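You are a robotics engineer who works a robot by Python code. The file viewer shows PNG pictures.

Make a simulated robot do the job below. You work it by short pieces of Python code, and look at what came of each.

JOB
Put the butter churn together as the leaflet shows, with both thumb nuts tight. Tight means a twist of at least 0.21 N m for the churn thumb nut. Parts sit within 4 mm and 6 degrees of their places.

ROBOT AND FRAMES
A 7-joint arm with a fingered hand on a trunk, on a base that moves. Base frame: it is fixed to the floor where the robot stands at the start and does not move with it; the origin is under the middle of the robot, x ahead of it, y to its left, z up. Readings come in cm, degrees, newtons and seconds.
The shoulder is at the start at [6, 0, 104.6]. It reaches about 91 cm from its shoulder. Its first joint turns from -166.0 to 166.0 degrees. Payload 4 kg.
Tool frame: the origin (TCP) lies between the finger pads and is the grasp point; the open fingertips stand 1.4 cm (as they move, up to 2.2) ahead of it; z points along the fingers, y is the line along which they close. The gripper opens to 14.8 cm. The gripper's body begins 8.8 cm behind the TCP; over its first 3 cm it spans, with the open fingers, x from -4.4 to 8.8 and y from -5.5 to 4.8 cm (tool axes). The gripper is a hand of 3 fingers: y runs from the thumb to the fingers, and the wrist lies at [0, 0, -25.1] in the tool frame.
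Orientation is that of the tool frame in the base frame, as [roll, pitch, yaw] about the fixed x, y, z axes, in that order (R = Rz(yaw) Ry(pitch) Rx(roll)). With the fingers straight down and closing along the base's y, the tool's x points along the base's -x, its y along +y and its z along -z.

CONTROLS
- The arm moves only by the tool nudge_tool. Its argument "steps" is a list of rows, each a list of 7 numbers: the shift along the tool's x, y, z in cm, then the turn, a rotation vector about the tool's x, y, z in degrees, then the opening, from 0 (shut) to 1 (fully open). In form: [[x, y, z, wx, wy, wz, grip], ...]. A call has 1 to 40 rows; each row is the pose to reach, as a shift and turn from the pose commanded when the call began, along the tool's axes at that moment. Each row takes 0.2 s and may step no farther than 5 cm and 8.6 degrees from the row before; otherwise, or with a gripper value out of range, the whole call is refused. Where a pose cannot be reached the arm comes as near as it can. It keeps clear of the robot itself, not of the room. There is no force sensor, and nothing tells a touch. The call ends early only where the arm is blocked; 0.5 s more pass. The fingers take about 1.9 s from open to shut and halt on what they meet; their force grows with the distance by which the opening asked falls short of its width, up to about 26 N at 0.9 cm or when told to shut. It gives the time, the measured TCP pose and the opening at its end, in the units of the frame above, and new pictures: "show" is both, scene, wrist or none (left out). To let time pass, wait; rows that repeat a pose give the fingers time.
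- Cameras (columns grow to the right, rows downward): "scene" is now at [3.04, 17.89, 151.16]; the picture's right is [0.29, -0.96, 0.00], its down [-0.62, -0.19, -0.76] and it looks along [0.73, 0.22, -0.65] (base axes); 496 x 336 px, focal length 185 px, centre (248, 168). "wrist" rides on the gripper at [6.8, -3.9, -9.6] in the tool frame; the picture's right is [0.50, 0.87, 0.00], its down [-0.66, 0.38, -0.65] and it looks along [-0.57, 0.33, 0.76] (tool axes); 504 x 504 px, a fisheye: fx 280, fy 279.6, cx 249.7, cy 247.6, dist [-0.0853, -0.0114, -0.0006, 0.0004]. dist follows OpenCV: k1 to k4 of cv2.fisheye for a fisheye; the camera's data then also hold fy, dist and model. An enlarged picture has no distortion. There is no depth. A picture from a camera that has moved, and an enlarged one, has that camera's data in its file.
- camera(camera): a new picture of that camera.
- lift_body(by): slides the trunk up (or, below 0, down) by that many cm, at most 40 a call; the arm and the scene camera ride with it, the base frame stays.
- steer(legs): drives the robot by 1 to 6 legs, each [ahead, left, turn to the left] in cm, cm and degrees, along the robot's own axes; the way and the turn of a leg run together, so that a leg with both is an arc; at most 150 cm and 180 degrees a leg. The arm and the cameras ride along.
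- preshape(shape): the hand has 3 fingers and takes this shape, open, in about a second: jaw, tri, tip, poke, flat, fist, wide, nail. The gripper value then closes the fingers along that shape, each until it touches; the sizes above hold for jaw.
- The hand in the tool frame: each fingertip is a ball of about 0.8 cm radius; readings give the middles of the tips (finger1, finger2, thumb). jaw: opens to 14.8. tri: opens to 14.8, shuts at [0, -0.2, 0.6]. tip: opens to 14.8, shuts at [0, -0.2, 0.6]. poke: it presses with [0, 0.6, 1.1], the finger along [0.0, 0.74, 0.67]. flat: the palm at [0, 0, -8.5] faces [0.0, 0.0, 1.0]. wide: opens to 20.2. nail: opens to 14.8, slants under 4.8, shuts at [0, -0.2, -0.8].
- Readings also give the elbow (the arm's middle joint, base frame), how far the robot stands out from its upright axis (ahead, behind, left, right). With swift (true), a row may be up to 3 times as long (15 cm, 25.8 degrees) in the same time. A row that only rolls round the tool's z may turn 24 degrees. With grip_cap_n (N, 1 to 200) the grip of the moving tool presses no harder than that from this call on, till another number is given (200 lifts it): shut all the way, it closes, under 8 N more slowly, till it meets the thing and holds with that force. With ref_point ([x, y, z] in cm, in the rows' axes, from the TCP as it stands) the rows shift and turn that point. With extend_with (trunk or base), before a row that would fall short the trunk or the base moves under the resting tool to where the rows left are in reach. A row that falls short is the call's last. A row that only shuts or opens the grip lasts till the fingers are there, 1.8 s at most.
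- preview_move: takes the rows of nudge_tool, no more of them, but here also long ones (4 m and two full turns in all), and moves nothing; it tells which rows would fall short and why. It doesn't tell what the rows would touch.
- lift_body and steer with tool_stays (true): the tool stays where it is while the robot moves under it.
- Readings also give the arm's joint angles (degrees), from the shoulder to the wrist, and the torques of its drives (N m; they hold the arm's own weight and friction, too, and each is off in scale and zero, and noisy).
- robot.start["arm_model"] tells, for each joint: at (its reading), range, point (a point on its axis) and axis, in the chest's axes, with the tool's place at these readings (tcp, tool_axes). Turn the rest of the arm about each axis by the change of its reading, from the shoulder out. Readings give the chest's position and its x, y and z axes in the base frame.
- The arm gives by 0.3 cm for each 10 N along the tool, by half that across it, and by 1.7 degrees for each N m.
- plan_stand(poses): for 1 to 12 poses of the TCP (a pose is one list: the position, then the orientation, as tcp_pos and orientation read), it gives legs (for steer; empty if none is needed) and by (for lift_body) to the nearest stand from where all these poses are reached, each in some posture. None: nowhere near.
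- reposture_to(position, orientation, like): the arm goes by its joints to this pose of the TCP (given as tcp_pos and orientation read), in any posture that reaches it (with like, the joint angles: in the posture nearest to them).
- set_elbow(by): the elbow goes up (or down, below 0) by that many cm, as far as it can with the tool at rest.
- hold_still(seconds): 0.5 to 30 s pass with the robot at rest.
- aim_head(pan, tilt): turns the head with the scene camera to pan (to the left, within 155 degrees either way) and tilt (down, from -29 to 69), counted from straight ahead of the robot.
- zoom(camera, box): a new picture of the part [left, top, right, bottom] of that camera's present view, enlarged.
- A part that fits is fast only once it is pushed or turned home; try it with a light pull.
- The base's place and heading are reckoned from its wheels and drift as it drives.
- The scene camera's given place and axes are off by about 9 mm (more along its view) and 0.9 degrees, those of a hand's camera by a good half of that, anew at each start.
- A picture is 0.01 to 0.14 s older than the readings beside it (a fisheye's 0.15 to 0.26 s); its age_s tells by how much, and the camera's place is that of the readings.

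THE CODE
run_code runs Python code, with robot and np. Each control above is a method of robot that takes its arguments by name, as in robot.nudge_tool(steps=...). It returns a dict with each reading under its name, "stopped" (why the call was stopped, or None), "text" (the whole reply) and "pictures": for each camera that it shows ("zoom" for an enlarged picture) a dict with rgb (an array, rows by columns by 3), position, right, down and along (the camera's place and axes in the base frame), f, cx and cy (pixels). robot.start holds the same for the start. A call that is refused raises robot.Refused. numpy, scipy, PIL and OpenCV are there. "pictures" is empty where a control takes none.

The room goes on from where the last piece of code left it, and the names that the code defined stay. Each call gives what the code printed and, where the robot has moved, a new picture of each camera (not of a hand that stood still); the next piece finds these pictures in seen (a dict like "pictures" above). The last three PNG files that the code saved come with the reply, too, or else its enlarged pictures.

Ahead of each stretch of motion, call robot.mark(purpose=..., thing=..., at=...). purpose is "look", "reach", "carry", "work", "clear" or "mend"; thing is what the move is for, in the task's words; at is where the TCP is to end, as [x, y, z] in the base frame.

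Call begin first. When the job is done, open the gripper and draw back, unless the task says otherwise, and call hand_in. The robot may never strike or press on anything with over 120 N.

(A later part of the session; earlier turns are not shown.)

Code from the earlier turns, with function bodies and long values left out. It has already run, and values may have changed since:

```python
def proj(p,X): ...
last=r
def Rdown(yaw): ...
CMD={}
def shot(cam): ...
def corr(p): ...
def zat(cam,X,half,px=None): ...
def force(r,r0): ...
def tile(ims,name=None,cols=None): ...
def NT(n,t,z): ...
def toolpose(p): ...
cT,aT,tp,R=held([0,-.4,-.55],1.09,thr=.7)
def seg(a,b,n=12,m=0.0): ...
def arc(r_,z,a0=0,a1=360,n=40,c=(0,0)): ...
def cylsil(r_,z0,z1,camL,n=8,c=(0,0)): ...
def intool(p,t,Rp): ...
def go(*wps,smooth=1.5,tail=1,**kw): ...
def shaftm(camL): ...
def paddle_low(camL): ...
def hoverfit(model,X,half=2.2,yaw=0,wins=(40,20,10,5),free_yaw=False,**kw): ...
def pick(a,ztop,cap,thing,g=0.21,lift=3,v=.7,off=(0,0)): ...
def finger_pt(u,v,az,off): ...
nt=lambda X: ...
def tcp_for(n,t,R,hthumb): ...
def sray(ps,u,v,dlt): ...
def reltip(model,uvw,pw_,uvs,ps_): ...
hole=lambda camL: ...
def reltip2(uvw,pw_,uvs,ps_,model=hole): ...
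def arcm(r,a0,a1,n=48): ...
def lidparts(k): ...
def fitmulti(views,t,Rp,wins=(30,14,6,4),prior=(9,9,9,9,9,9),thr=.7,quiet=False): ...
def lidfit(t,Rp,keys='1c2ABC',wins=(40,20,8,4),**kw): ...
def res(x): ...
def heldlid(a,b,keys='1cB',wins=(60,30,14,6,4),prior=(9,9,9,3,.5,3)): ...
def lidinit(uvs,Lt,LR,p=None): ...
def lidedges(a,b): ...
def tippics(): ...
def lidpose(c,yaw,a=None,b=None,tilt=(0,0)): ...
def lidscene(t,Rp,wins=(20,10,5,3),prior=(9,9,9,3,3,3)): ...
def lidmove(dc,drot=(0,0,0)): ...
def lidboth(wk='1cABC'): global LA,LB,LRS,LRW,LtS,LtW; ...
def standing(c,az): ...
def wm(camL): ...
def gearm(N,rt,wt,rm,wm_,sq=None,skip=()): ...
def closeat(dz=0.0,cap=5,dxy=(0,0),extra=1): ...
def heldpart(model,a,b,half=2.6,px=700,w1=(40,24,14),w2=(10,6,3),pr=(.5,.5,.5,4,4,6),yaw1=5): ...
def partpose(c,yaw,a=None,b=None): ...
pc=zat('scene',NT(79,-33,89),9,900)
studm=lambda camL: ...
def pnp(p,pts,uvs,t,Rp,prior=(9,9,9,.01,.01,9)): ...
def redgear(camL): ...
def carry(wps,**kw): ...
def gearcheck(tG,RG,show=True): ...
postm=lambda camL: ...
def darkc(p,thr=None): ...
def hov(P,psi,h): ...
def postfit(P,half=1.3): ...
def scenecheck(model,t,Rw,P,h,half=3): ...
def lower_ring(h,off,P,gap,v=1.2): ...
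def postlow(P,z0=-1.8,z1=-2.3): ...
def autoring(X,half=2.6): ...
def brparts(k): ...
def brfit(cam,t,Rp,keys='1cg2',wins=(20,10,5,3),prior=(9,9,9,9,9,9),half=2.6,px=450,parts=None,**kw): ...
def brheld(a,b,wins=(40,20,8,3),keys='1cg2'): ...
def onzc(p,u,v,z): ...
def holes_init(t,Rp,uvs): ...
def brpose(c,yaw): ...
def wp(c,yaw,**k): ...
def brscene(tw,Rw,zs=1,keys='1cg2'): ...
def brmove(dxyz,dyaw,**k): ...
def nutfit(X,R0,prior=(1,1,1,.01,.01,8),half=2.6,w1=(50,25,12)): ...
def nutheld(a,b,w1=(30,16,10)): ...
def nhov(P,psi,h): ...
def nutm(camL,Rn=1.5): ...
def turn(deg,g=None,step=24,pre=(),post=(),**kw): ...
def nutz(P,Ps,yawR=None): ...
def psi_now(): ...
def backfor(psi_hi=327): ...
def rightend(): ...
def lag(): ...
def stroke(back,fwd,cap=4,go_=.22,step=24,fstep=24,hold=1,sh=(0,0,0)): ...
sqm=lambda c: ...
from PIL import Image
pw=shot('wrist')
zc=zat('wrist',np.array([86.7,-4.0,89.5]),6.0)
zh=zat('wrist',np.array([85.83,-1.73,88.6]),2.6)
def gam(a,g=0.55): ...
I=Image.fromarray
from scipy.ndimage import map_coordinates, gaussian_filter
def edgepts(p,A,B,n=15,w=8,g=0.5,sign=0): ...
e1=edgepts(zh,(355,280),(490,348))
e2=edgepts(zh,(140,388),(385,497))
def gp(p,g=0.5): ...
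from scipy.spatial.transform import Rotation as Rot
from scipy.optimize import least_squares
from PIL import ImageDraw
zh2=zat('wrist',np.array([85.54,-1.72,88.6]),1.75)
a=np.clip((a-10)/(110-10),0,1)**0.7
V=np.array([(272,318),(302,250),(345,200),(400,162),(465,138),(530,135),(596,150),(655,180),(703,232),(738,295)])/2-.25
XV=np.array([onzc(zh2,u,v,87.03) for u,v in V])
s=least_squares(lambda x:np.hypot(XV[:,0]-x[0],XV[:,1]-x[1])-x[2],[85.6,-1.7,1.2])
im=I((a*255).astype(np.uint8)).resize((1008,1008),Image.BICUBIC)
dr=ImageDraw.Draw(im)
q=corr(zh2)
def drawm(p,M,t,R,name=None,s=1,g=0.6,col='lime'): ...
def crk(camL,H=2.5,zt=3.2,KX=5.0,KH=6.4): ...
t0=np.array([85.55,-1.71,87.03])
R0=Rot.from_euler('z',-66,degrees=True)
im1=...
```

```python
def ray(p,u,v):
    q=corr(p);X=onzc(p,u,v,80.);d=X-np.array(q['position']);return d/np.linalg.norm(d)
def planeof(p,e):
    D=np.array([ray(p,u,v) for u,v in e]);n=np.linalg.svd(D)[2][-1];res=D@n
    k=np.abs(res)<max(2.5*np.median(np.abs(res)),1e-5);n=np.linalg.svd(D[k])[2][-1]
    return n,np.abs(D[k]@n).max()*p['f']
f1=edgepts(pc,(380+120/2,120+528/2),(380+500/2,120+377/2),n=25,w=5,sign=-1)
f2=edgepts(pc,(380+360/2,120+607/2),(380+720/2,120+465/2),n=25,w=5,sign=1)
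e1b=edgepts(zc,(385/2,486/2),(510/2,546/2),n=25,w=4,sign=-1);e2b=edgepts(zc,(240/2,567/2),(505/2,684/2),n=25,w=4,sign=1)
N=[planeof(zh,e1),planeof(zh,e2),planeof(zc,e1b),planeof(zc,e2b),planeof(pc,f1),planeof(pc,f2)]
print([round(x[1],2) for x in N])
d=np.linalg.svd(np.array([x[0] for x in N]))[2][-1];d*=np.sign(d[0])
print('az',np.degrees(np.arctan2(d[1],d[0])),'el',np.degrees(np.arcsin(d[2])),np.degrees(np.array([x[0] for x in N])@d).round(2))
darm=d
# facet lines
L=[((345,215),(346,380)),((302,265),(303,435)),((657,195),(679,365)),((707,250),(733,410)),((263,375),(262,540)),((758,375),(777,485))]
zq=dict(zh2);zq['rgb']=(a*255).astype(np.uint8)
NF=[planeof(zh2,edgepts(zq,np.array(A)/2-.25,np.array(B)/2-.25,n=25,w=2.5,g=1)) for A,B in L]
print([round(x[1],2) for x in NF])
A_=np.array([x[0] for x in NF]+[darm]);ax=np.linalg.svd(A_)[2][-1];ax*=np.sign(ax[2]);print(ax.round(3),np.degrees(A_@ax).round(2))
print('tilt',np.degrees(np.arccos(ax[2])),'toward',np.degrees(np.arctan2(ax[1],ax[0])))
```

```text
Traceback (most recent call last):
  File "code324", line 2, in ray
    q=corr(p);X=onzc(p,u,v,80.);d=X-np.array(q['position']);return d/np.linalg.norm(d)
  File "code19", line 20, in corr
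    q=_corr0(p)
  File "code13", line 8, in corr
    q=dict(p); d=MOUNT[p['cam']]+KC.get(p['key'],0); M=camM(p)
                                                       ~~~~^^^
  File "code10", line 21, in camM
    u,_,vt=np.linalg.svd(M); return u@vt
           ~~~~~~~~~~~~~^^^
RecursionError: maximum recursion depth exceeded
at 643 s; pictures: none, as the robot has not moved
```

```python
import types,dis,builtins
def gl(co):
    s=set(i.argval for i in dis.get_instructions(co) if i.opname=='LOAD_GLOBAL')
    for c in co.co_consts:
        if isinstance(c,types.CodeType): s|=gl(c)
    return s
fs={k:v for k,v in globals().items() if isinstance(v,types.FunctionType) and v.__code__.co_filename.startswith('code')}
mine={'a','s','d','q','N','L','V','I','X','cam','f1','f2','e1','e2','gp','gam','drawm','edgepts','planeof','hc','da','na','t0','R0','im','dr','ang','c','P','zs_','rr','k','ray','Rot','SQ','CH','zc','zh','zw','zs','zl','pw','o','crk','XB','XV','eB','eL','eR','gl','fs','e','z','u','v','uv','n','f','t_'}
for k_,v_ in fs.items():
    x_=gl(v_.__code__)&mine
    if x_: print(k_,v_.__code__.co_filename,x_)
for n_ in ('onz','onzc','proj'):
    if n_ in fs: print(n_,[ (i.opname[:6],i.argval) for i in dis.get_instructions(fs[n_]) if i.opname.startswith(('LOAD','STORE','BINARY'))])
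```

```text
onz code5 {'ray'}
height code6 {'ray'}
runBA code30 {'ray', 'Rot'}
fk code11 {'Rot'}
Rof code12 {'Rot'}
rays code14 {'ray'}
toolpic code17 {'Rot'}
_corr0 code13 {'Rot'}
_cdir0 code10 {'ray'}
Rtilt code23 {'Rot'}
stw code30 {'Rot'}
_h code30 {'ray', 'Rot'}
toolpose code46 {'Rot'}
align code62 {'Rot'}
topfrom code63 {'ray'}
pnp code223 {'Rot'}
fitm code77 {'Rot'}
Rz code77 {'Rot'}
_plan0 code12 {'Rot'}
shaftR code89 {'Rot'}
finger_pt code105 {'q', 'ray'}
sray code115 {'ray'}
reltip code117 {'ray'}
reltip2 code130 {'ray'}
fitmulti code147 {'Rot'}
res code148 {'Rot'}
lidinit code159 {'Rot'}
lidpose code164 {'Rot'}
lidmove code167 {'Rot'}
standing code183 {'Rot'}
onzc code258 {'ray'}
holes_init code265 {'Rot'}
brpose code271 {'a'}
brmove code273 {'a'}
nhov code283 {'a'}
turn code288 {'Rot'}
stroke code299 {'Rot'}
gp code319 {'gam'}
drawm code323 {'I', 'gam'}
planeof code324 {'ray'}
gl code325 {'gl'}
onz [('LOAD_G', 'ray'), ('LOAD_F', ('p', 'u')), ('LOAD_F', 'v'), ('STORE_', ('o', 'd')), ('LOAD_F', ('o', 'd')), ('LOAD_F', ('z', 'o')), ('LOAD_C', 2), ('BINARY', None), ('BINARY', 10), ('BINARY', 5), ('LOAD_F', 'd'), ('LOAD_C', 2), ('BINARY', None), ('BINARY', 11), ('BINARY', 0)]
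onzc [('LOAD_G', 'ray'), ('LOAD_G', 'corr'), ('LOAD_F', 'p'), ('LOAD_F', ('u', 'v')), ('STORE_', ('o', 'd')), ('LOAD_F', ('o', 'd')), ('LOAD_F', ('z', 'o')), ('LOAD_C', 2), ('BINARY', None), ('BINARY', 10), ('BINARY', 5), ('LOAD_F', 'd'), ('LOAD_C', 2), ('BINARY', None), ('BINARY', 11), ('BINARY', 0)]
proj [('LOAD_G', 'np'), ('LOAD_A', 'atleast_2d'), ('LOAD_G', 'np'), ('LOAD_A', 'array'), ('LOAD_F', 'X'), ('LOAD_G', 'float'), ('LOAD_G', 'np'), ('LOAD_A', 'array'), ('LOAD_F', 'p'), ('LOAD_C', 'position'), ('BINARY', None), ('BINARY', 10), ('STORE_', 'X'), ('LOAD_G', 'np'), ('LOAD_A', 'stack'), ('LOAD_F', ('X', 'p')), ('LOAD_C', 'right'), ('BINARY', None), ('BINARY', 4), ('LOAD_F', ('X', 'p')), ('LOAD_C', 'down'), ('BINARY', None), ('BINARY', 4), ('LOAD_F', ('X', 'p')), ('LOAD_C', 'along'), ('BINARY', None), ('BINARY', 4), ('LOAD_C', 1), ('STORE_', 'c'), ('LOAD_F', 'p'), ('LOAD_A', 'get'), ('LOAD_C', 'model'), ('LOAD_C', 'fisheye'), ('LOAD_F', 'p'), ('LOAD_C', 'dist'), ('BINARY', None), ('STORE_', 'k'), ('LOAD_G', 'np'), ('LOAD_A', 'hypot'), ('LOAD_F', 'c'), ('LOAD_C', None), ('LOAD_C', None), ('LOAD_C', 0), ('BINARY', None), ('LOAD_F', 'c'), ('LOAD_C', None), ('LOAD_C', None), ('LOAD_C', 1), ('BINARY', None), ('STORE_', 'r'), ('LOAD_G', 'np'), ('LOAD_A', 'arctan2'), ('LOAD_F', ('r', 'c')), ('LOAD_C', None), ('LOAD_C', None), ('LOAD_C', 2), ('BINARY', None), ('STORE_', 't'), ('LOAD_F', 't'), ('LOAD_C', 1), ('LOAD_F', 'k'), ('LOAD_C', 0), ('BINARY', None), ('LOAD_F', 't'), ('LOAD_C', 2), ('BINARY', 8), ('BINARY', 5), ('BINARY', 0), ('LOAD_F', 'k'), ('LOAD_C', 1), ('BINARY', None), ('LOAD_F', 't'), ('LOAD_C', 4), ('BINARY', 8), ('BINARY', 5), ('BINARY', 0), ('LOAD_F', 'k'), ('LOAD_C', 2), ('BINARY', None), ('LOAD_F', 't'), ('LOAD_C', 6), ('BINARY', 8), ('BINARY', 5), ('BINARY',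 0), ('LOAD_F', 'k'), ('LOAD_C', 3), ('BINARY', None), ('LOAD_F', 't'), ('LOAD_C', 8), ('BINARY', 8), ('BINARY', 5), ('BINARY', 0), ('BINARY', 5), ('STORE_', 'td'), ('LOAD_G', 'np'), ('LOAD_A', 'stack'), ('LOAD_F', 'p'), ('LOAD_C', 'cx'), ('BINARY', None), ('LOAD_F', 'p'), ('LOAD_C', 'f'), ('BINARY', None), ('LOAD_F', 'td'), ('BINARY', 5), ('LOAD_F', 'c'), ('LOAD_C', None), ('LOAD_C', None), ('LOAD_C', 0), ('BINARY', None), ('BINARY', 5), ('LOAD_G', 'np'), ('LOAD_A', 'maximum'), ('LOAD_F', 'r'), ('LOAD_C', 1e-09), ('BINARY', 11), ('BINARY', 0), ('LOAD_F', 'p'), ('LOAD_C', 'cy'), ('BINARY', None), ('LOAD_F', 'p'), ('LOAD_C', 'fy'), ('BINARY', None), ('LOAD_F', 'td'), ('BINARY', 5), ('LOAD_F', 'c'), ('LOAD_C', None), ('LOAD_C', None), ('LOAD_C', 1), ('BINARY', None), ('BINARY', 5), ('LOAD_G', 'np'), ('LOAD_A', 'maximum'), ('LOAD_F', 'r'), ('LOAD_C', 1e-09), ('BINARY', 11), ('BINARY', 0), ('LOAD_C', 1), ('LOAD_G', 'np'), ('LOAD_A', 'stack'), ('LOAD_F', 'p'), ('LOAD_C', 'cx'), ('BINARY', None), ('LOAD_F', 'p'), ('LOAD_C', 'f'), ('BINARY', None), ('LOAD_F', 'c'), ('LOAD_C', None), ('LOAD_C', None), ('LOAD_C', 0), ('BINARY', None), ('BINARY', 5), ('LOAD_F', 'c'), ('LOAD_C', None), ('LOAD_C', None), ('LOAD_C', 2), ('BINARY', None), ('BINARY', 11), ('BINARY', 0), ('LOAD_F', 'p'), ('LOAD_C', 'cy'), ('BINARY', None), ('LOAD_F', 'p'), ('LOAD_C', 'f'), ('BINARY', None), ('LOAD_F', 'c'), ('LOAD_C', None), ('LOAD_C', None), ('LOAD_C', 1), ('BINARY', None), ('BINARY', 5), ('LOAD_F', 'c'), ('LOAD_C', None), ('LOAD_C', None), ('LOAD_C', 2), ('BINARY', None), ('BINARY', 11), ('BINARY', 0), ('LOAD_C', 1)]
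at 643 s; pictures: none, as the robot has not moved
```

```python
def ray(p,u,v):
    if p.get('model')=='fisheye':
        k=p['dist'];x=(u-p['cx'])/p['f'];y=(v-p['cy'])/p['fy'];td=np.hypot(x,y);t=td
        for _ in range(20):
            t-= (t*(1+k[0]*t**2+k[1]*t**4+k[2]*t**6+k[3]*t**8)-td)/(1+3*k[0]*t**2+5*k[1]*t**4+7*k[2]*t**6+9*k[3]*t**8)
        s_=np.sin(t)/max(td,1e-9);c=np.array([x*s_,y*s_,np.cos(t)])
    else:
        c=np.array([(u-p['cx'])/p['f'],(v-p['cy'])/p['f'],1.])
    d=c[0]*np.array(p['right'])+c[1]*np.array(p['down'])+c[2]*np.array(p['along'])
    return np.array(p['position'],float),d/np.linalg.norm(d)
print(np.abs(np.array([onzc(zh2,u,v,87.03) for u,v in V])-XV).max(), proj(corr(pw),onzc(pw,300,200,87.)))
def planeof(p,e):
    q_=corr(p);D=np.array([ray(q_,u,v)[1] for u,v in e]);n=np.linalg.svd(D)[2][-1];res_=D@n
    k=np.abs(res_)<max(2.5*np.median(np.abs(res_)),1e-5);n=np.linalg.svd(D[k])[2][-1]
    return n,np.abs(D[k]@n).max()*p['f']
f1=edgepts(pc,(380+120/2,120+528/2),(380+500/2,120+377/2),n=25,w=5,sign=-1)
f2=edgepts(pc,(380+360/2,120+607/2),(380+720/2,120+465/2),n=25,w=5,sign=1)
e1b=edgepts(zc,(385/2,486/2),(510/2,546/2),n=25,w=4,sign=-1);e2b=edgepts(zc,(240/2,567/2),(505/2,684/2),n=25,w=4,sign=1)
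NN=[planeof(zh,e1),planeof(zh,e2),planeof(zc,e1b),planeof(zc,e2b),planeof(pc,f1),planeof(pc,f2)]
print([round(x[1],2) for x in NN])
darm=np.linalg.svd(np.array([x[0] for x in NN]))[2][-1];darm*=np.sign(darm[0])
print('az',np.degrees(np.arctan2(darm[1],darm[0])),'el',np.degrees(np.arcsin(darm[2])),np.degrees(np.array([x[0] for x in NN])@darm).round(2))
LL=[((345,215),(346,380)),((302,265),(303,435)),((657,195),(679,365)),((707,250),(733,410)),((263,375),(262,540)),((758,375),(777,485))]
zq=dict(zh2);zq['rgb']=(np.clip((zh2['rgb'].astype(float)-10)/100,0,1)**0.7*255).astype(np.uint8)
NF=[planeof(zh2,edgepts(zq,np.array(A)/2-.25,np.array(B)/2-.25,n=25,w=2.5,g=1)) for A,B in LL]
print([round(x[1],2) for x in NF])
A_=np.array([x[0] for x in NF]+[darm]);ax=np.linalg.svd(A_)[2][-1];ax*=np.sign(ax[2]);print(ax.round(3),np.degrees(A_@ax).round(2))
print('tilt',np.degrees(np.arccos(ax[2])),'toward',np.degrees(np.arctan2(ax[1],ax[0])))
```

```text
1.7763568394002505e-15 [[300. 200.]]
[np.float64(0.2), np.float64(0.3), np.float64(0.16), np.float64(0.19), np.float64(1.08), np.float64(1.03)]
az -67.09551034134569 el -3.694956231345275 [-0.04 -0.05 -0.1  -0.    0.    0.  ]
[np.float64(0.55), np.float64(0.65), np.float64(0.76), np.float64(0.45), np.float64(0.59), np.float64(0.61)]
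[ 0.02 -0.06  1.  ] [ 0.07  0.35 -0.34 -0.1  -0.01  0.03  0.09]
tilt 3.7931417687814495 toward -71.02450903712544
at 643 s; pictures: none, as the robot has not moved
```

```python
axc=np.array([np.sin(np.radians(3.75))*np.cos(np.radians(-68)),np.sin(np.radians(3.75))*np.sin(np.radians(-68)),np.cos(np.radians(3.75))])
rv=np.cross([0,0,1.],axc);Rt=Rot.from_rotvec(rv/np.linalg.norm(rv)*np.radians(3.75))
Rg=Rt*Rdown(22.9)
hb=np.array([85.58,-1.68,87.11])
Pg=hb+2.1*axc
robot.mark(purpose='reach',thing='crank',at=Pg.round(1).tolist())
r=go(dict(p=hb+5.5*axc,R=Rg,g=.28,v=1.6),dict(p=Pg,v=1.1),tail=2)
pw=shot('wrist')
zh=zat('wrist',hb+1.5*axc,3.4)
I(gam(zh['rgb'],.6)).resize((1008,1008),Image.BICUBIC).save('o1.png')
print(r['fingertips'])
```

```text
t 645.2 tcp [85.61, -1.97, 89.16] [-176.4, -0.3, 22.7] err [-0.02 -0.16 -0.05] [-0.04 -0.28 -0.2 ] w 4.17 q [4.6, 59.5, -31.9, 74.2, 36.9, 57.8, 44.8] tq [0.03, -17.85, -2.92, -4.79, 0.14, -0.03, 0.03] 
[[2.41, 1.51, 0.58], [-2.53, 1.48, 0.61], [-0.02, -2.9, 0.61]]
at 645 s; pictures: scene, wrist, o1.png
```

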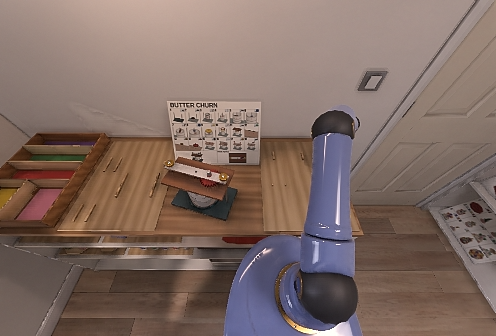

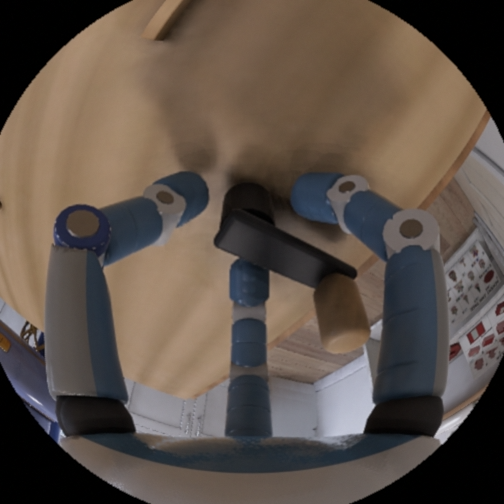

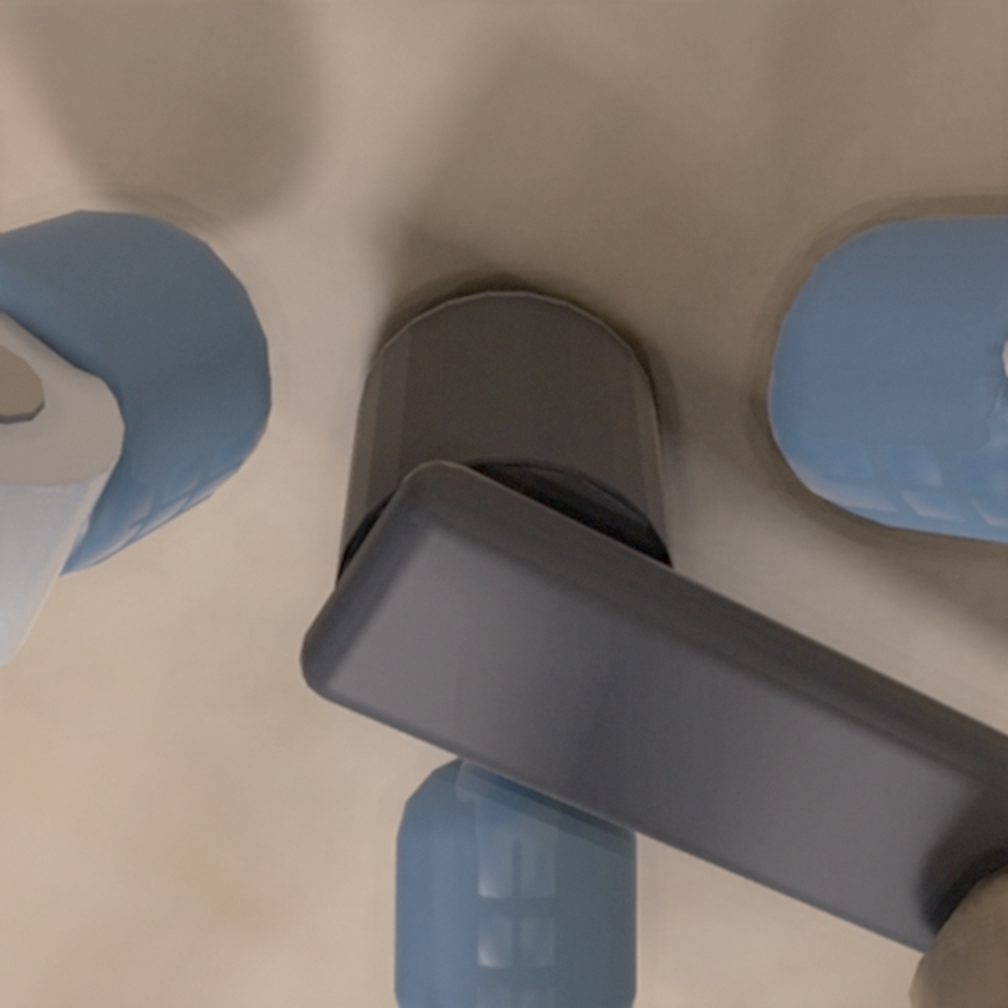

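```python
Rc0=Rt*Rot.from_euler('z',-67.1,degrees=True)
def crankpics(t,R):
    return zat('wrist',t+R.apply([0,0,1.6]),2.6), zat('wrist',t+R.apply([3.4,0,3.8]),4.6)
g1,g2=crankpics(hb,Rc0)
I(gam(g1['rgb'],.55)).resize((1008,1008),Image.BICUBIC).save('o1.png')
I(gam(g2['rgb'],.55)).resize((1008,1008),Image.BICUBIC).save('o2.png')
print(toolpose(g1), intool(g1,hb,Rc0))
```

```text
(array([85.66, -1.93, 89.16]), Rotation.from_matrix(array([[ 0.92,  0.39, -0.02],
                            [ 0.39, -0.92,  0.06],
                            [ 0.  , -0.06, -1.  ]]))) (array([ 0.02, -0.13,  2.07]), Rotation.from_matrix(array([[ 0.,  1.,  0.],
                            [ 1., -0.,  0.],
                            [ 0.,  0., -1.]])))
at 645 s; pictures: o1.png, o2.png
```

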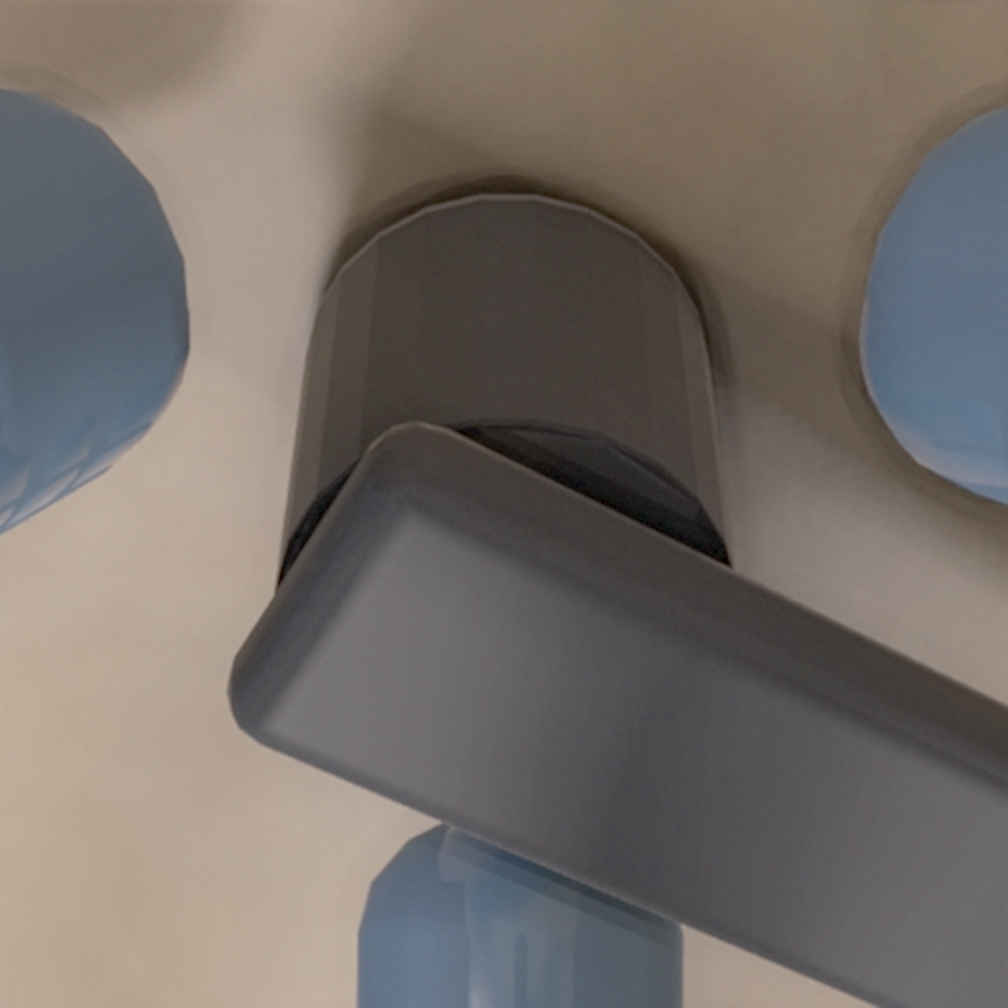

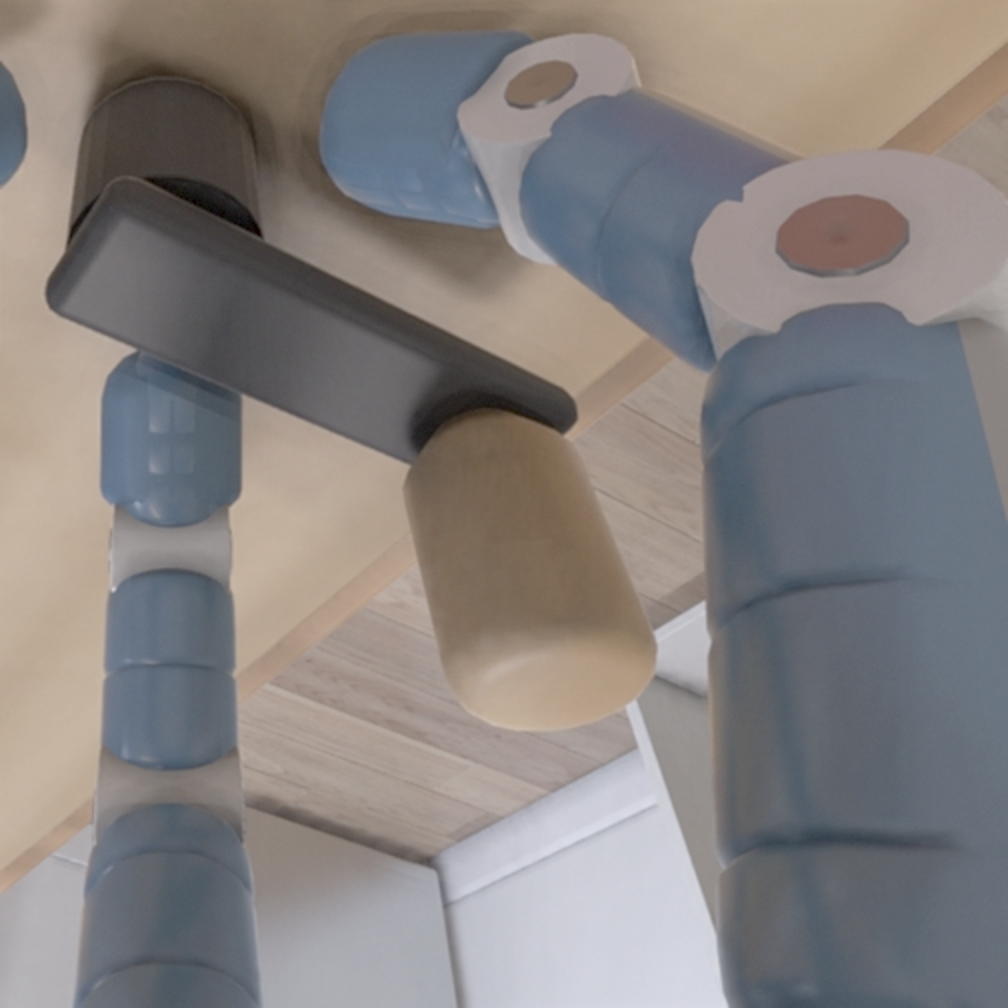

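```python
def silline(A,B,rho,camL,side,n=16):
    A=np.array(A,float);B=np.array(B,float);t_=(B-A)/np.linalg.norm(B-A)
    w=camL-A;w-=t_*(w@t_);D=np.linalg.norm(w);w/=D;nn=np.cross(t_,w)
    if nn@np.array(side)<0: nn=-nn
    off=rho*(w*rho/D+nn*np.sqrt(1-(rho/D)**2))
    return seg(A+off,B+off,n)
CP=dict(H=2.45,w=0.95,z0=2.5,z1=3.2,rho=.2,xr=-1.0,KX=5.0,KR=1.1,R=1.195)
def crankm(camL,c=None,knob=True,x1=5.4,xf=3.6,kz=(3.9,5.6),top=True):
    c=c or CP;az=np.degrees(np.arctan2(camL[1],camL[0]));ro=c['rho']
    M=[arc(c['R'],0,az-68,az+68,26)]+cylsil(c['R'],0.2,2.0,camL)
    if top: M+=[arc(c['R'],c['H'],az-62,az-8,10)]
    M+=[silline([1.2,c['w']-ro,c['z0']+ro],[x1,c['w']-ro,c['z0']+ro],ro,camL,[0,1,-1],20),
        silline([-.6,-c['w']+ro,c['z1']-ro],[xf,-c['w']+ro,c['z1']-ro],ro,camL,[0,-1,1],20),
        silline([c['xr']+ro,-.6,c['z0']+ro],[c['xr']+ro,-.1,c['z0']+ro],ro,camL,[-1,0,-.3],6)]
    if knob: M+=cylsil(c['KR'],kz[0],kz[1],camL,c=(c['KX'],0))
    return M
def edgefind(p,uv,nr,win,g=.5,sig=.9):
    if '_gi' not in p: p['_gi']=np.stack([gaussian_filter((p['rgb'][...,i]/255.)**g,sig) for i in range(3)],-1)
    ts=np.arange(-win,win+.01,.25);P_=uv[:,None,:]+ts[None,:,None]*nr[:,None,:]
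    v=np.stack([map_coordinates(p['_gi'][...,i],[P_[...,1],P_[...,0]],order=1,mode='nearest') for i in range(3)],-1)
    gr=np.linalg.norm(np.gradient(v,axis=1),axis=2)*np.exp(-.5*(ts/(1.2*win))**2)
    k=gr.argmax(1);H_,W_=p['rgb'].shape[:2]
    ok=(k>0)&(k<len(ts)-1)&(uv[:,0]>3)&(uv[:,0]<W_-4)&(uv[:,1]>3)&(uv[:,1]<H_-4)&(gr.max(1)>.002)
    return uv+ts[k][:,None]*nr,ok
def crankfit(views,t,R,free=(),wins=(14,8,4,3),prior=(1,1,1,9,9,9),c=None,name=None,dimsd=.3):
    c=dict(c or CP);x=np.zeros(6+len(free));qs=[corr(p) for p,_ in views]
    def pose(x): return t+x[:3],Rot.from_rotvec(np.radians(x[3:6]))*R,{**c,**{k:c[k]+x[6+i] for i,k in enumerate(free)}}
    def pts(x,q,kw):
        tt,RR,cc=pose(x);M=crankm(RR.inv().apply(np.array(q['position'])-tt),cc,**kw)
        X=np.concatenate([m[0] for m in M]);T=np.concatenate([m[1] for m in M])
        return proj(q,RR.apply(X)+tt),proj(q,RR.apply(X+.01*T)+tt)
    for win in wins:
        obs=[]
        for (p,kw),q in zip(views,qs):
            u0,u1=pts(x,q,kw);tn=(u1-u0)/np.linalg.norm(u1-u0,axis=1)[:,None];nr=np.c_[-tn[:,1],tn[:,0]]
            E,ok=edgefind(p,u0,nr,win);obs.append((E,nr,ok))
        def rs(x): return np.concatenate([((pts(x,q,kw)[0]-E)*nr).sum(1)[ok] for (p,kw),q,(E,nr,ok) in zip(views,qs,obs)]+[x[:6]/np.array(prior)*.5,x[6:]/dimsd*.5])
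        sol=least_squares(rs,x,loss='cauchy',f_scale=max(.5,win/6));x=sol.x
    tt,RR,cc=pose(x);sd=np.sqrt(np.diag(np.linalg.inv(sol.jac.T@sol.jac)))*.5
    ax_=RR.apply([0,0,1]);dx=RR.apply([1,0,0])
    print('t',tt.round(3),'tilt',np.degrees(ax_[:2]).round(2),'arm az',np.degrees(np.arctan2(dx[1],dx[0])).round(2),'med',np.median(np.abs(sol.fun)).round(2),'sd',sd.round(2))
    if free: print({k:round(float(v),3) for k,v in cc.items()})
    crankfit.ims=[]
    for (p,kw),q in zip(views,qs):
        im=I(gam(p['rgb'],.55));dr=ImageDraw.Draw(im)
        for u,v in pts(x,q,kw)[0]: dr.ellipse([u-.8,v-.8,u+.8,v+.8],fill='lime')
        crankfit.ims.append(im)
    return tt,RR,cc
vw=[(g1,dict(knob=False)),(g2,dict()),(zh2,dict(knob=False)),(zc,dict(knob=False,x1=3.2))]
tC,RC,CP2=crankfit(vw,hb,Rc0,free=('H','w','z0','z1','xr','KX','KR'),prior=(1,1,.03,1,1,1),wins=(16,10,6,4,3))
tile(crankfit.ims,cols=2)
print(intool(g1,tC,RC)[0])
```

```text
t [85.64 -1.6  87.46] tilt [ 1.61 -2.61] arm az -66.65 med 0.26 sd [0.01 0.01 0.02 0.16 0.15 0.1  0.02 0.01 0.03 0.02 0.01 0.02 0.  ]
{'H': 2.315, 'w': 0.956, 'z0': 2.389, 'z1': 2.95, 'rho': 0.2, 'xr': -1.17, 'KX': 4.575, 'KR': 1.046, 'R': 1.195}
Traceback (most recent call last):
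  File "code329", line 51, in <module>
    tile(crankfit.ims,cols=2)
    ~~~~^^^^^^^^^^^^^^^^^^^^^
  File "code36", line 11, in tile
    NF[0]+=1; o.save('v%03d.png'%NF[0])
    ^^^^^^^^
TypeError: can only concatenate tuple (not "int") to tuple
at 645 s; pictures: none, as the robot has not moved
```

```python
NF=[400]
tC,RC,CP2=crankfit(vw,tC,RC,c=CP2,free=('H','w','z0','z1','xr','KX','KR','R'),prior=(1,1,1,3,3,3),wins=(16,10,6,4,3))
tile(crankfit.ims,cols=2)
print(intool(g1,tC,RC)[0])
```

```text
t [85.7  -1.54 87.52] tilt [ 0.97 -4.05] arm az -67.35 med 0.26 sd [0.01 0.01 0.02 0.19 0.14 0.12 0.02 0.   0.02 0.02 0.   0.02 0.   0.  ]
{'H': 2.208, 'w': 0.962, 'z0': 2.366, 'z1': 2.935, 'rho': 0.2, 'xr': -1.186, 'KX': 4.629, 'KR': 1.061, 'R': 1.151}
[ 0.18 -0.24  1.67]
at 645 s; pictures: v401.png
```

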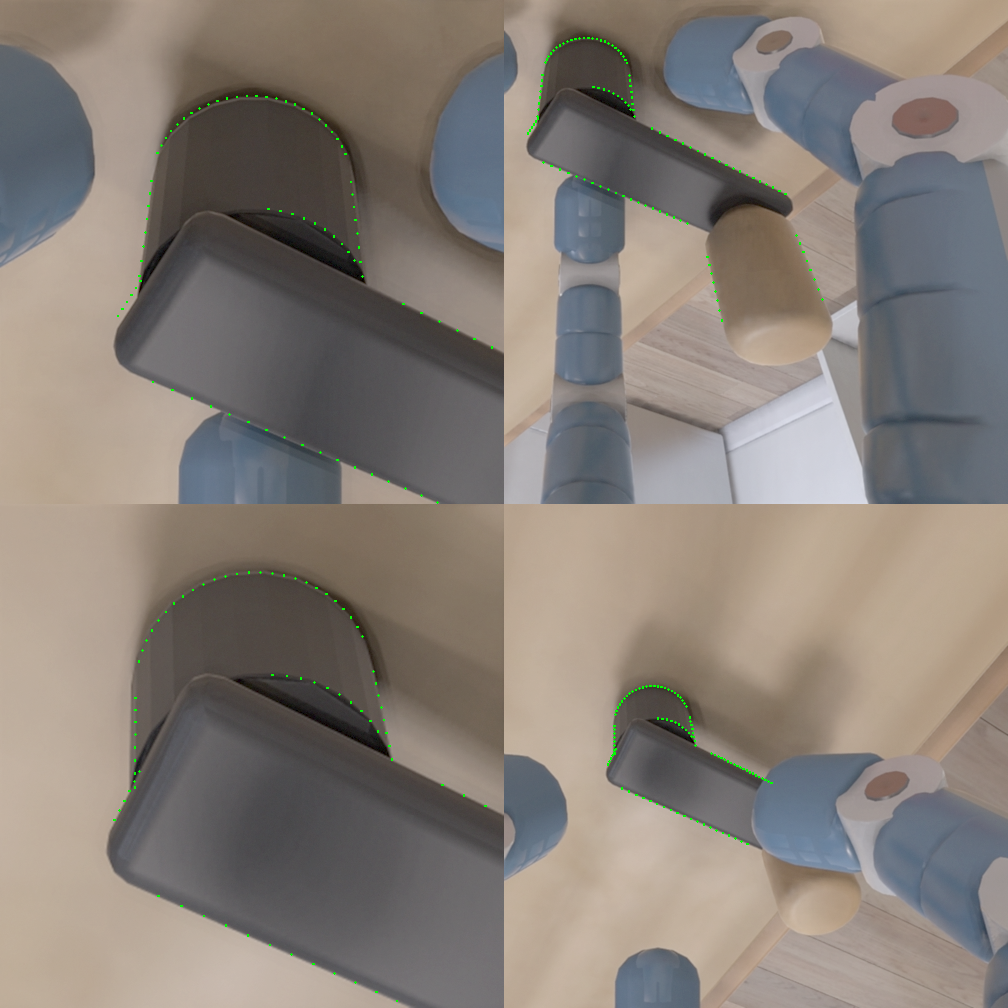

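```python
CP2['xr']=-0.98
tC,RC,CP2=crankfit(vw,tC,RC,c=CP2,free=('H','w','z0','z1','xr','KX','KR','R'),prior=(1,1,1,3,3,3),wins=(6,4,3))
ims=list(crankfit.ims[:2])
def crkfull(camL,c):
    M=[arc(c['R'],0)]+cylsil(c['R'],0,c['H'],camL)+cylsil(c['KR'],3.4,5.6,camL,c=(c['KX'],0))
    ro=c['rho']
    M+=[silline([-.8,-c['w']+ro,c['z0']+ro],[5.4,-c['w']+ro,c['z0']+ro],ro,camL,[0,-1,-1],20),silline([-.8,c['w']-ro,c['z1']-ro],[3.4,c['w']-ro,c['z1']-ro],ro,camL,[0,1,1],20)]
    return M
im1=drawm(pc,crkfull(RC.inv().apply(np.array(corr(pc)['position'])-tC),CP2),tC,RC).crop((380,120,820,600)).resize((880,960),Image.BICUBIC)
im1.save('o1.png');tile(ims)
print(intool(g1,tC,RC)[0], intool(g1,tC,RC)[1].apply([0,0,1]).round(3))
```

```text
t [85.7  -1.54 87.52] tilt [ 0.93 -4.09] arm az -67.37 med 0.26 sd [0.01 0.01 0.02 0.18 0.13 0.12 0.02 0.   0.02 0.02 0.01 0.02 0.   0.  ]
{'H': 2.204, 'w': 0.96, 'z0': 2.357, 'z1': 2.936, 'rho': 0.2, 'xr': -0.971, 'KX': 4.635, 'KR': 1.062, 'R': 1.151}
[ 0.18 -0.24  1.67] [-0.01  0.01 -1.  ]
at 645 s; pictures: o1.png, v402.png
```

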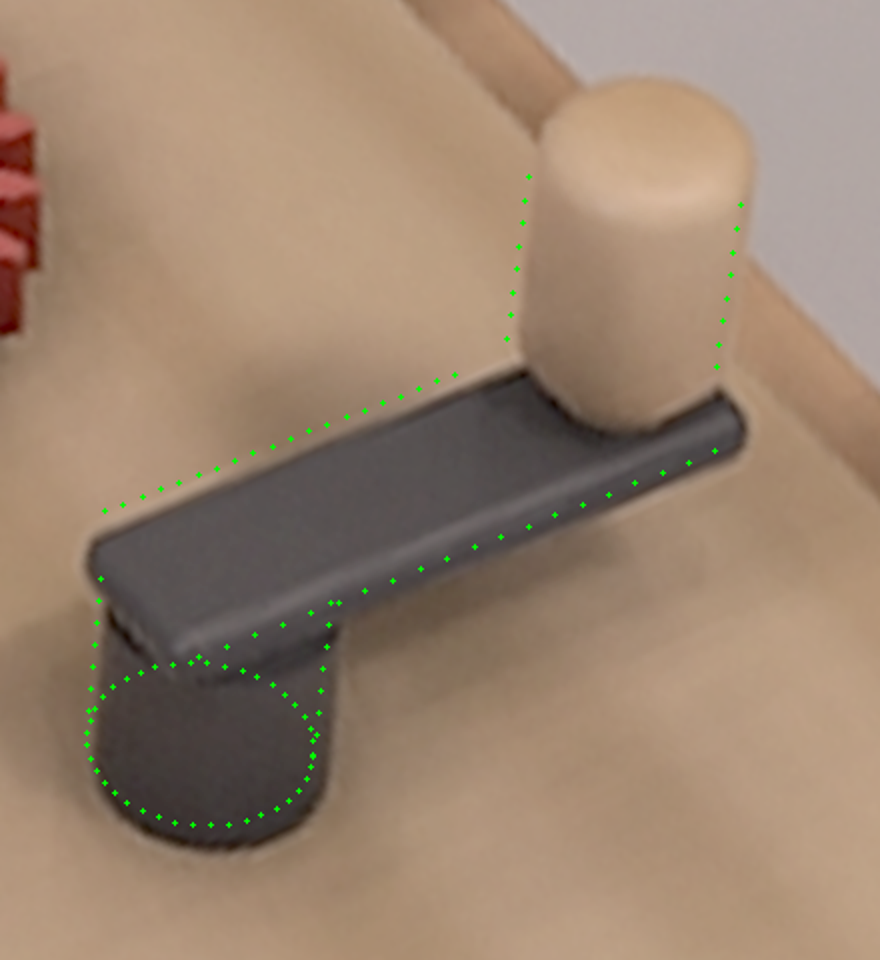

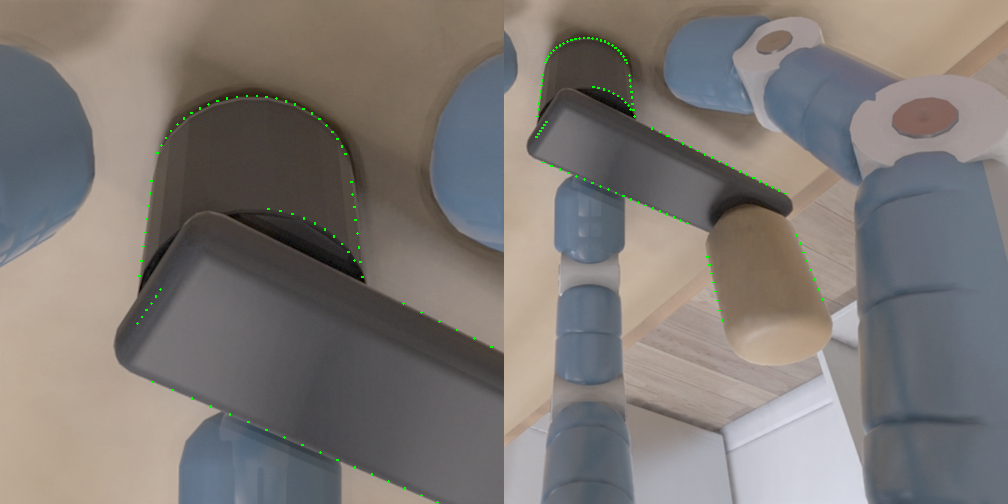

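```python
CP2['xr']=-1.1
tC2=np.array([85.6,-1.68,87.25])
tC2,RC2,CP=crankfit(vw[:2],tC2,RC,c={**CP2,'R':1.17,'H':2.25,'z0':2.4,'z1':3.0,'KX':4.7,'KR':1.08,'w':.98},free=('H','w','z0','z1','xr','KX','KR','R'),prior=(1,1,.002,.05,.05,.05),wins=(8,5,3),dimsd=.1)
print(intool(g1,tC2,RC2)[0])
tile(crankfit.ims)
robot.mark(purpose='reach',thing='crank',at=[85.6,-1.8,89.2])
r0=last
r=closeat(0,7,(0,0.17))
print(r['fingertips'],r['width'],force(r,r0))
g1b,g2b=crankpics(tC2,RC2)
tb,Rb,_=crankfit([(g1b,dict(knob=False)),(g2b,{})],tC2,RC2,wins=(20,12,6,4,3))
tT_,RT_=intool(g1b,tb,Rb);print(tT_,np.degrees(RT_.apply([0,0,1])[:2]),np.degrees(RT_.apply([1,0,0])[0]))
tile(crankfit.ims)
```

```text
t [85.6  -1.67 87.25] tilt [ 0.9  -4.04] arm az -67.39 med 0.26 sd [0.   0.   0.   0.12 0.07 0.06 0.01 0.04 0.07 0.05 0.02 0.01 0.   0.  ]
{'H': 2.262, 'w': 0.974, 'z0': 2.392, 'z1': 3.002, 'rho': 0.2, 'xr': -1.16, 'KX': 4.73, 'KR': 1.084, 'R': 1.185}
[ 0.04 -0.14  1.93]
t 647.1 tcp [85.71, -2.13, 89.16] [-176.4, -0.3, 22.7] err [ 0.01 -0.17 -0.03] [-0.04 -0.28 -0.2 ] w 2.07 q [4.8, 59.5, -31.9, 74.2, 36.8, 57.8, 44.7] tq [-0.08, -18.67, -3.37, -4.87, 0.05, 0.12, 0.02] 
tips [[1.39, 0.94, 0.61], [-1.36, 0.75, 0.57], [0.09, -2.01, 0.6]]
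[[1.39, 0.94, 0.61], [-1.36, 0.75, 0.57], [0.09, -2.01, 0.6]] 2.07 [ 0.71  0.28 -1.88]
t [85.61 -1.78 87.26] tilt [ 1.02 -3.39] arm az -68.47 med 0.25 sd [0.   0.   0.01 0.1  0.08 0.08]
[ 0.08 -0.31  1.86] [-0.12 -0.08] -1.3837741817370552
at 647 s; pictures: scene, wrist, v403.png, v404.png
```

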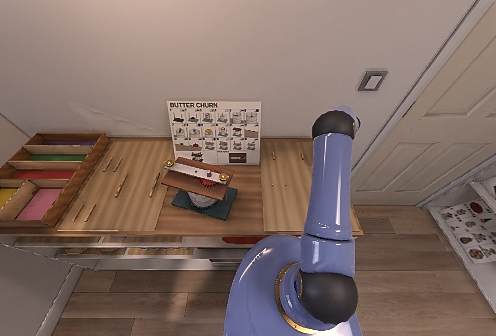

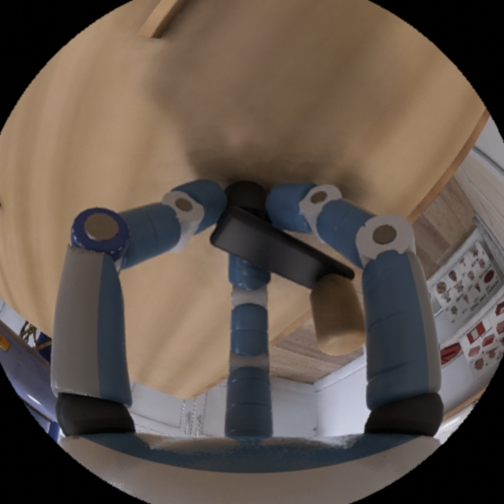

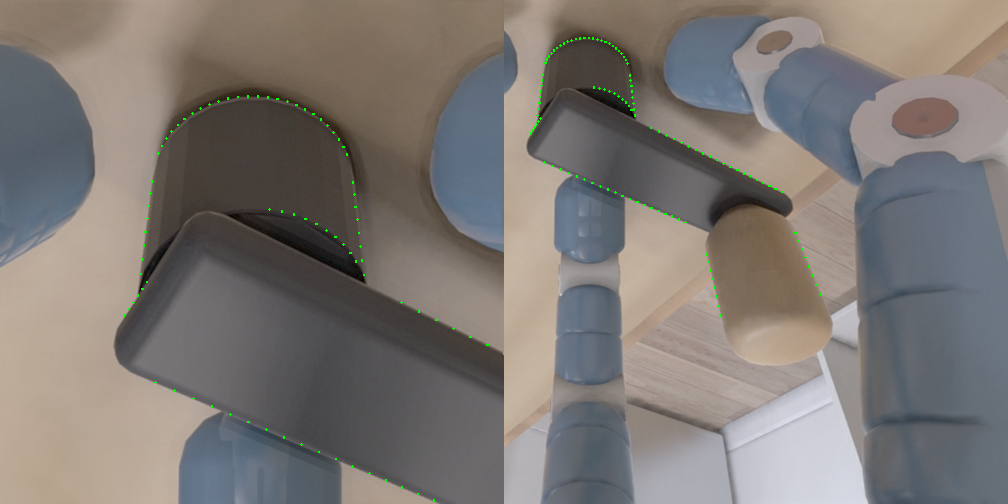

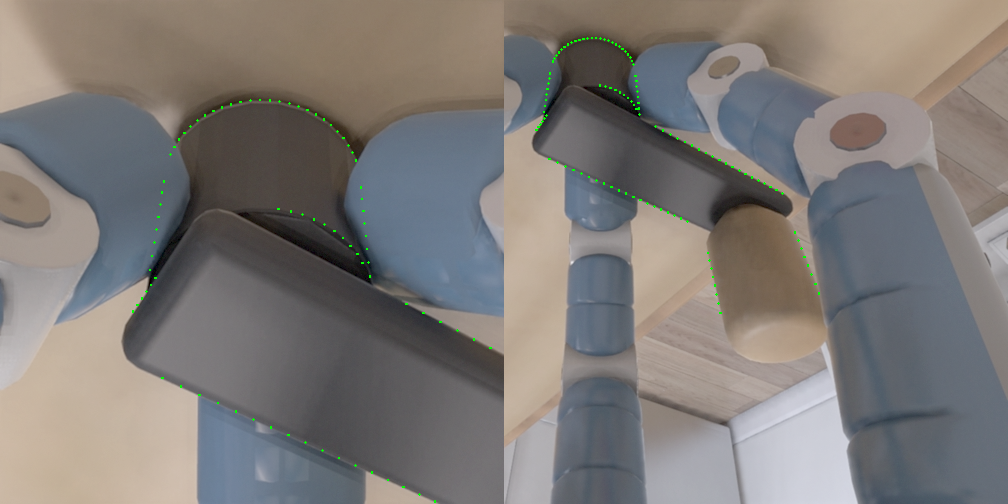

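```python
def heldcrank(wins=(20,12,6,4,3),show=True):
    global cT,cR
    p_=shot('wrist');tp,Rp=toolpose(p_)
    t_=tp+Rp.apply(cT);R_=Rp*cR
    a1,a2=crankpics(t_,R_)
    tb,Rb,_=crankfit([(a1,dict(knob=False)),(a2,{})],t_,R_,wins=wins)
    cT,cR=intool(a1,tb,Rb)
    print('in tool',cT.round(3),'tilt',np.degrees(cR.apply([0,0,1])[:2]).round(2),'yaw',np.degrees(cR.apply([1,0,0])[0]).round(2))
    if show: tile(crankfit.ims)
    return a1,tb,Rb
cT,cR=tT_,RT_
robot.mark(purpose='carry',thing='crank',at=[49.9,37.4,108.0])
r0=last
r=go(dict(d=[0,.08,1.0],v=.5),dict(d=[0,0,2.8],v=.9),tail=2)
print(r['fingertips'],r['width'],force(r,r0))
a1,tb,Rb=heldcrank()
```

```text
t 649.0 tcp [85.66, -1.94, 93.01] [-176.4, -0.3, 22.8] err [-0.04 -0.06  0.02] [-0.04 -0.28 -0.1 ] w 2.07 q [4.1, 55.9, -33.1, 74.3, 35.1, 61.2, 45.8] tq [0.09, -17.77, -3.31, -5.08, 0.04, 0.11, 0.02] 
[[1.39, 0.94, 0.61], [-1.36, 0.75, 0.57], [0.09, -2.01, 0.6]] 2.07 [-0.18  0.03  0.83]
t [85.65 -1.72 91.13] tilt [ 2.  -3.3] arm az -68.07 med 0.26 sd [0.01 0.   0.01 0.1  0.12 0.09]
in tool [ 0.03 -0.29  1.89] tilt [0.79 0.19] yaw -0.93
at 649 s; pictures: scene, wrist, v405.png
```

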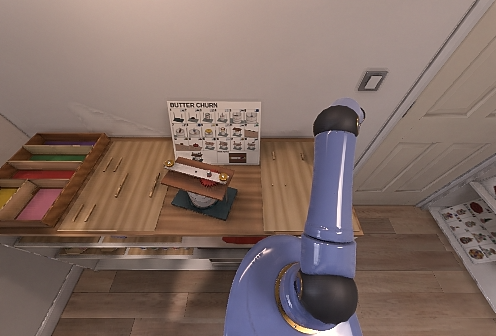

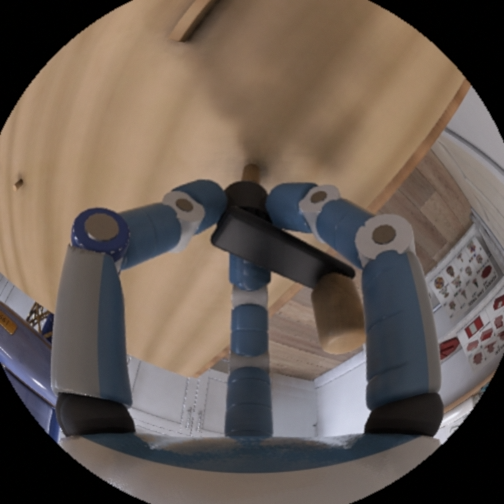

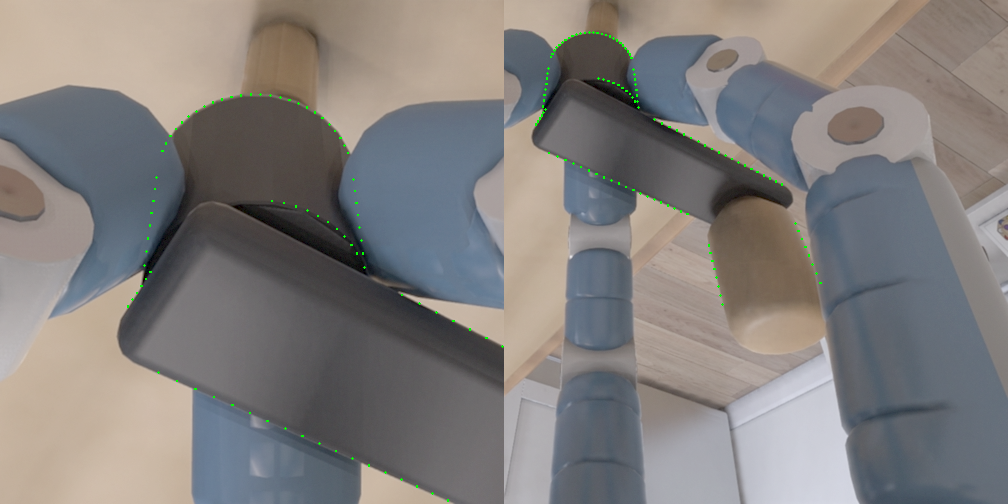

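```python
_crankm0=crankm
def crankm(camL,c=None,sil=False,**kw):
    M=_crankm0(camL,c,**kw)
    if sil: return M
    c=c or CP;az=np.degrees(np.arctan2(camL[1],camL[0]))
    return [arc(c['R'],0,az-55,az+55,26)]+M[3:]
a1,tb,Rb=heldcrank(wins=(6,4,3),show=False)
RK=Rot.from_euler('z',-76.2,degrees=True)
Rh=RK*cR.inv();Ph=np.array([49.88,37.42,111.35])-Rh.apply(cT)
print(Ph,Rh.as_euler('xyz',degrees=True))
robot.mark(purpose='carry',thing='crank',at=[49.9,37.2,108.0])
from scipy.spatial.transform import Slerp
sl=Slerp([0,1],Rot.concatenate([CMD['R'],Rh]))
r=carry([dict(p=CMD['p']+[-.8,2,5],R=sl(.1),v=2.2),dict(p=NT(73,-17,107),R=sl(.4),v=3.6),dict(p=NT(64.5,2,113.8),R=sl(.8),v=3.6),dict(p=Ph+[.5,-2,.4],R=Rh,v=2.8),dict(p=Ph,v=.9)])
print(r['fingertips'])
a1,tb,Rb=heldcrank()
```

```text
t [85.65 -1.72 91.13] tilt [ 2.03 -3.31] arm az -68.07 med 0.24 sd [0.01 0.   0.01 0.09 0.13 0.09]
in tool [ 0.03 -0.29  1.89] tilt [0.81 0.21] yaw -0.94
[ 49.9   37.13 113.24] [179.79  -0.81  14.74]
t 653.7 tcp [49.86, 36.98, 113.19] [-179.9, -1.0, 15.0] err [-0.04 -0.15 -0.05] [ 0.35 -0.1   0.27] w 1.97 q [-71.1, 19.9, -38.5, 95.5, 12.6, 68.4, 127.0] tq [0.43, -11.63, -1.68, -5.63, 0.07, -0.13, -0.03] 
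[[1.4, 0.81, 0.6], [-1.45, 0.77, 0.63], [0.01, -2.11, 0.57]]
t [ 49.83  37.18 111.33] tilt [-1.4   0.63] arm az -74.61 med 0.24 sd [0.   0.   0.01 0.09 0.12 0.13]
in tool [ 0.07 -0.34  1.88] tilt [-0.32 -1.06] yaw 0.39
at 654 s; pictures: scene, wrist, v406.png
```

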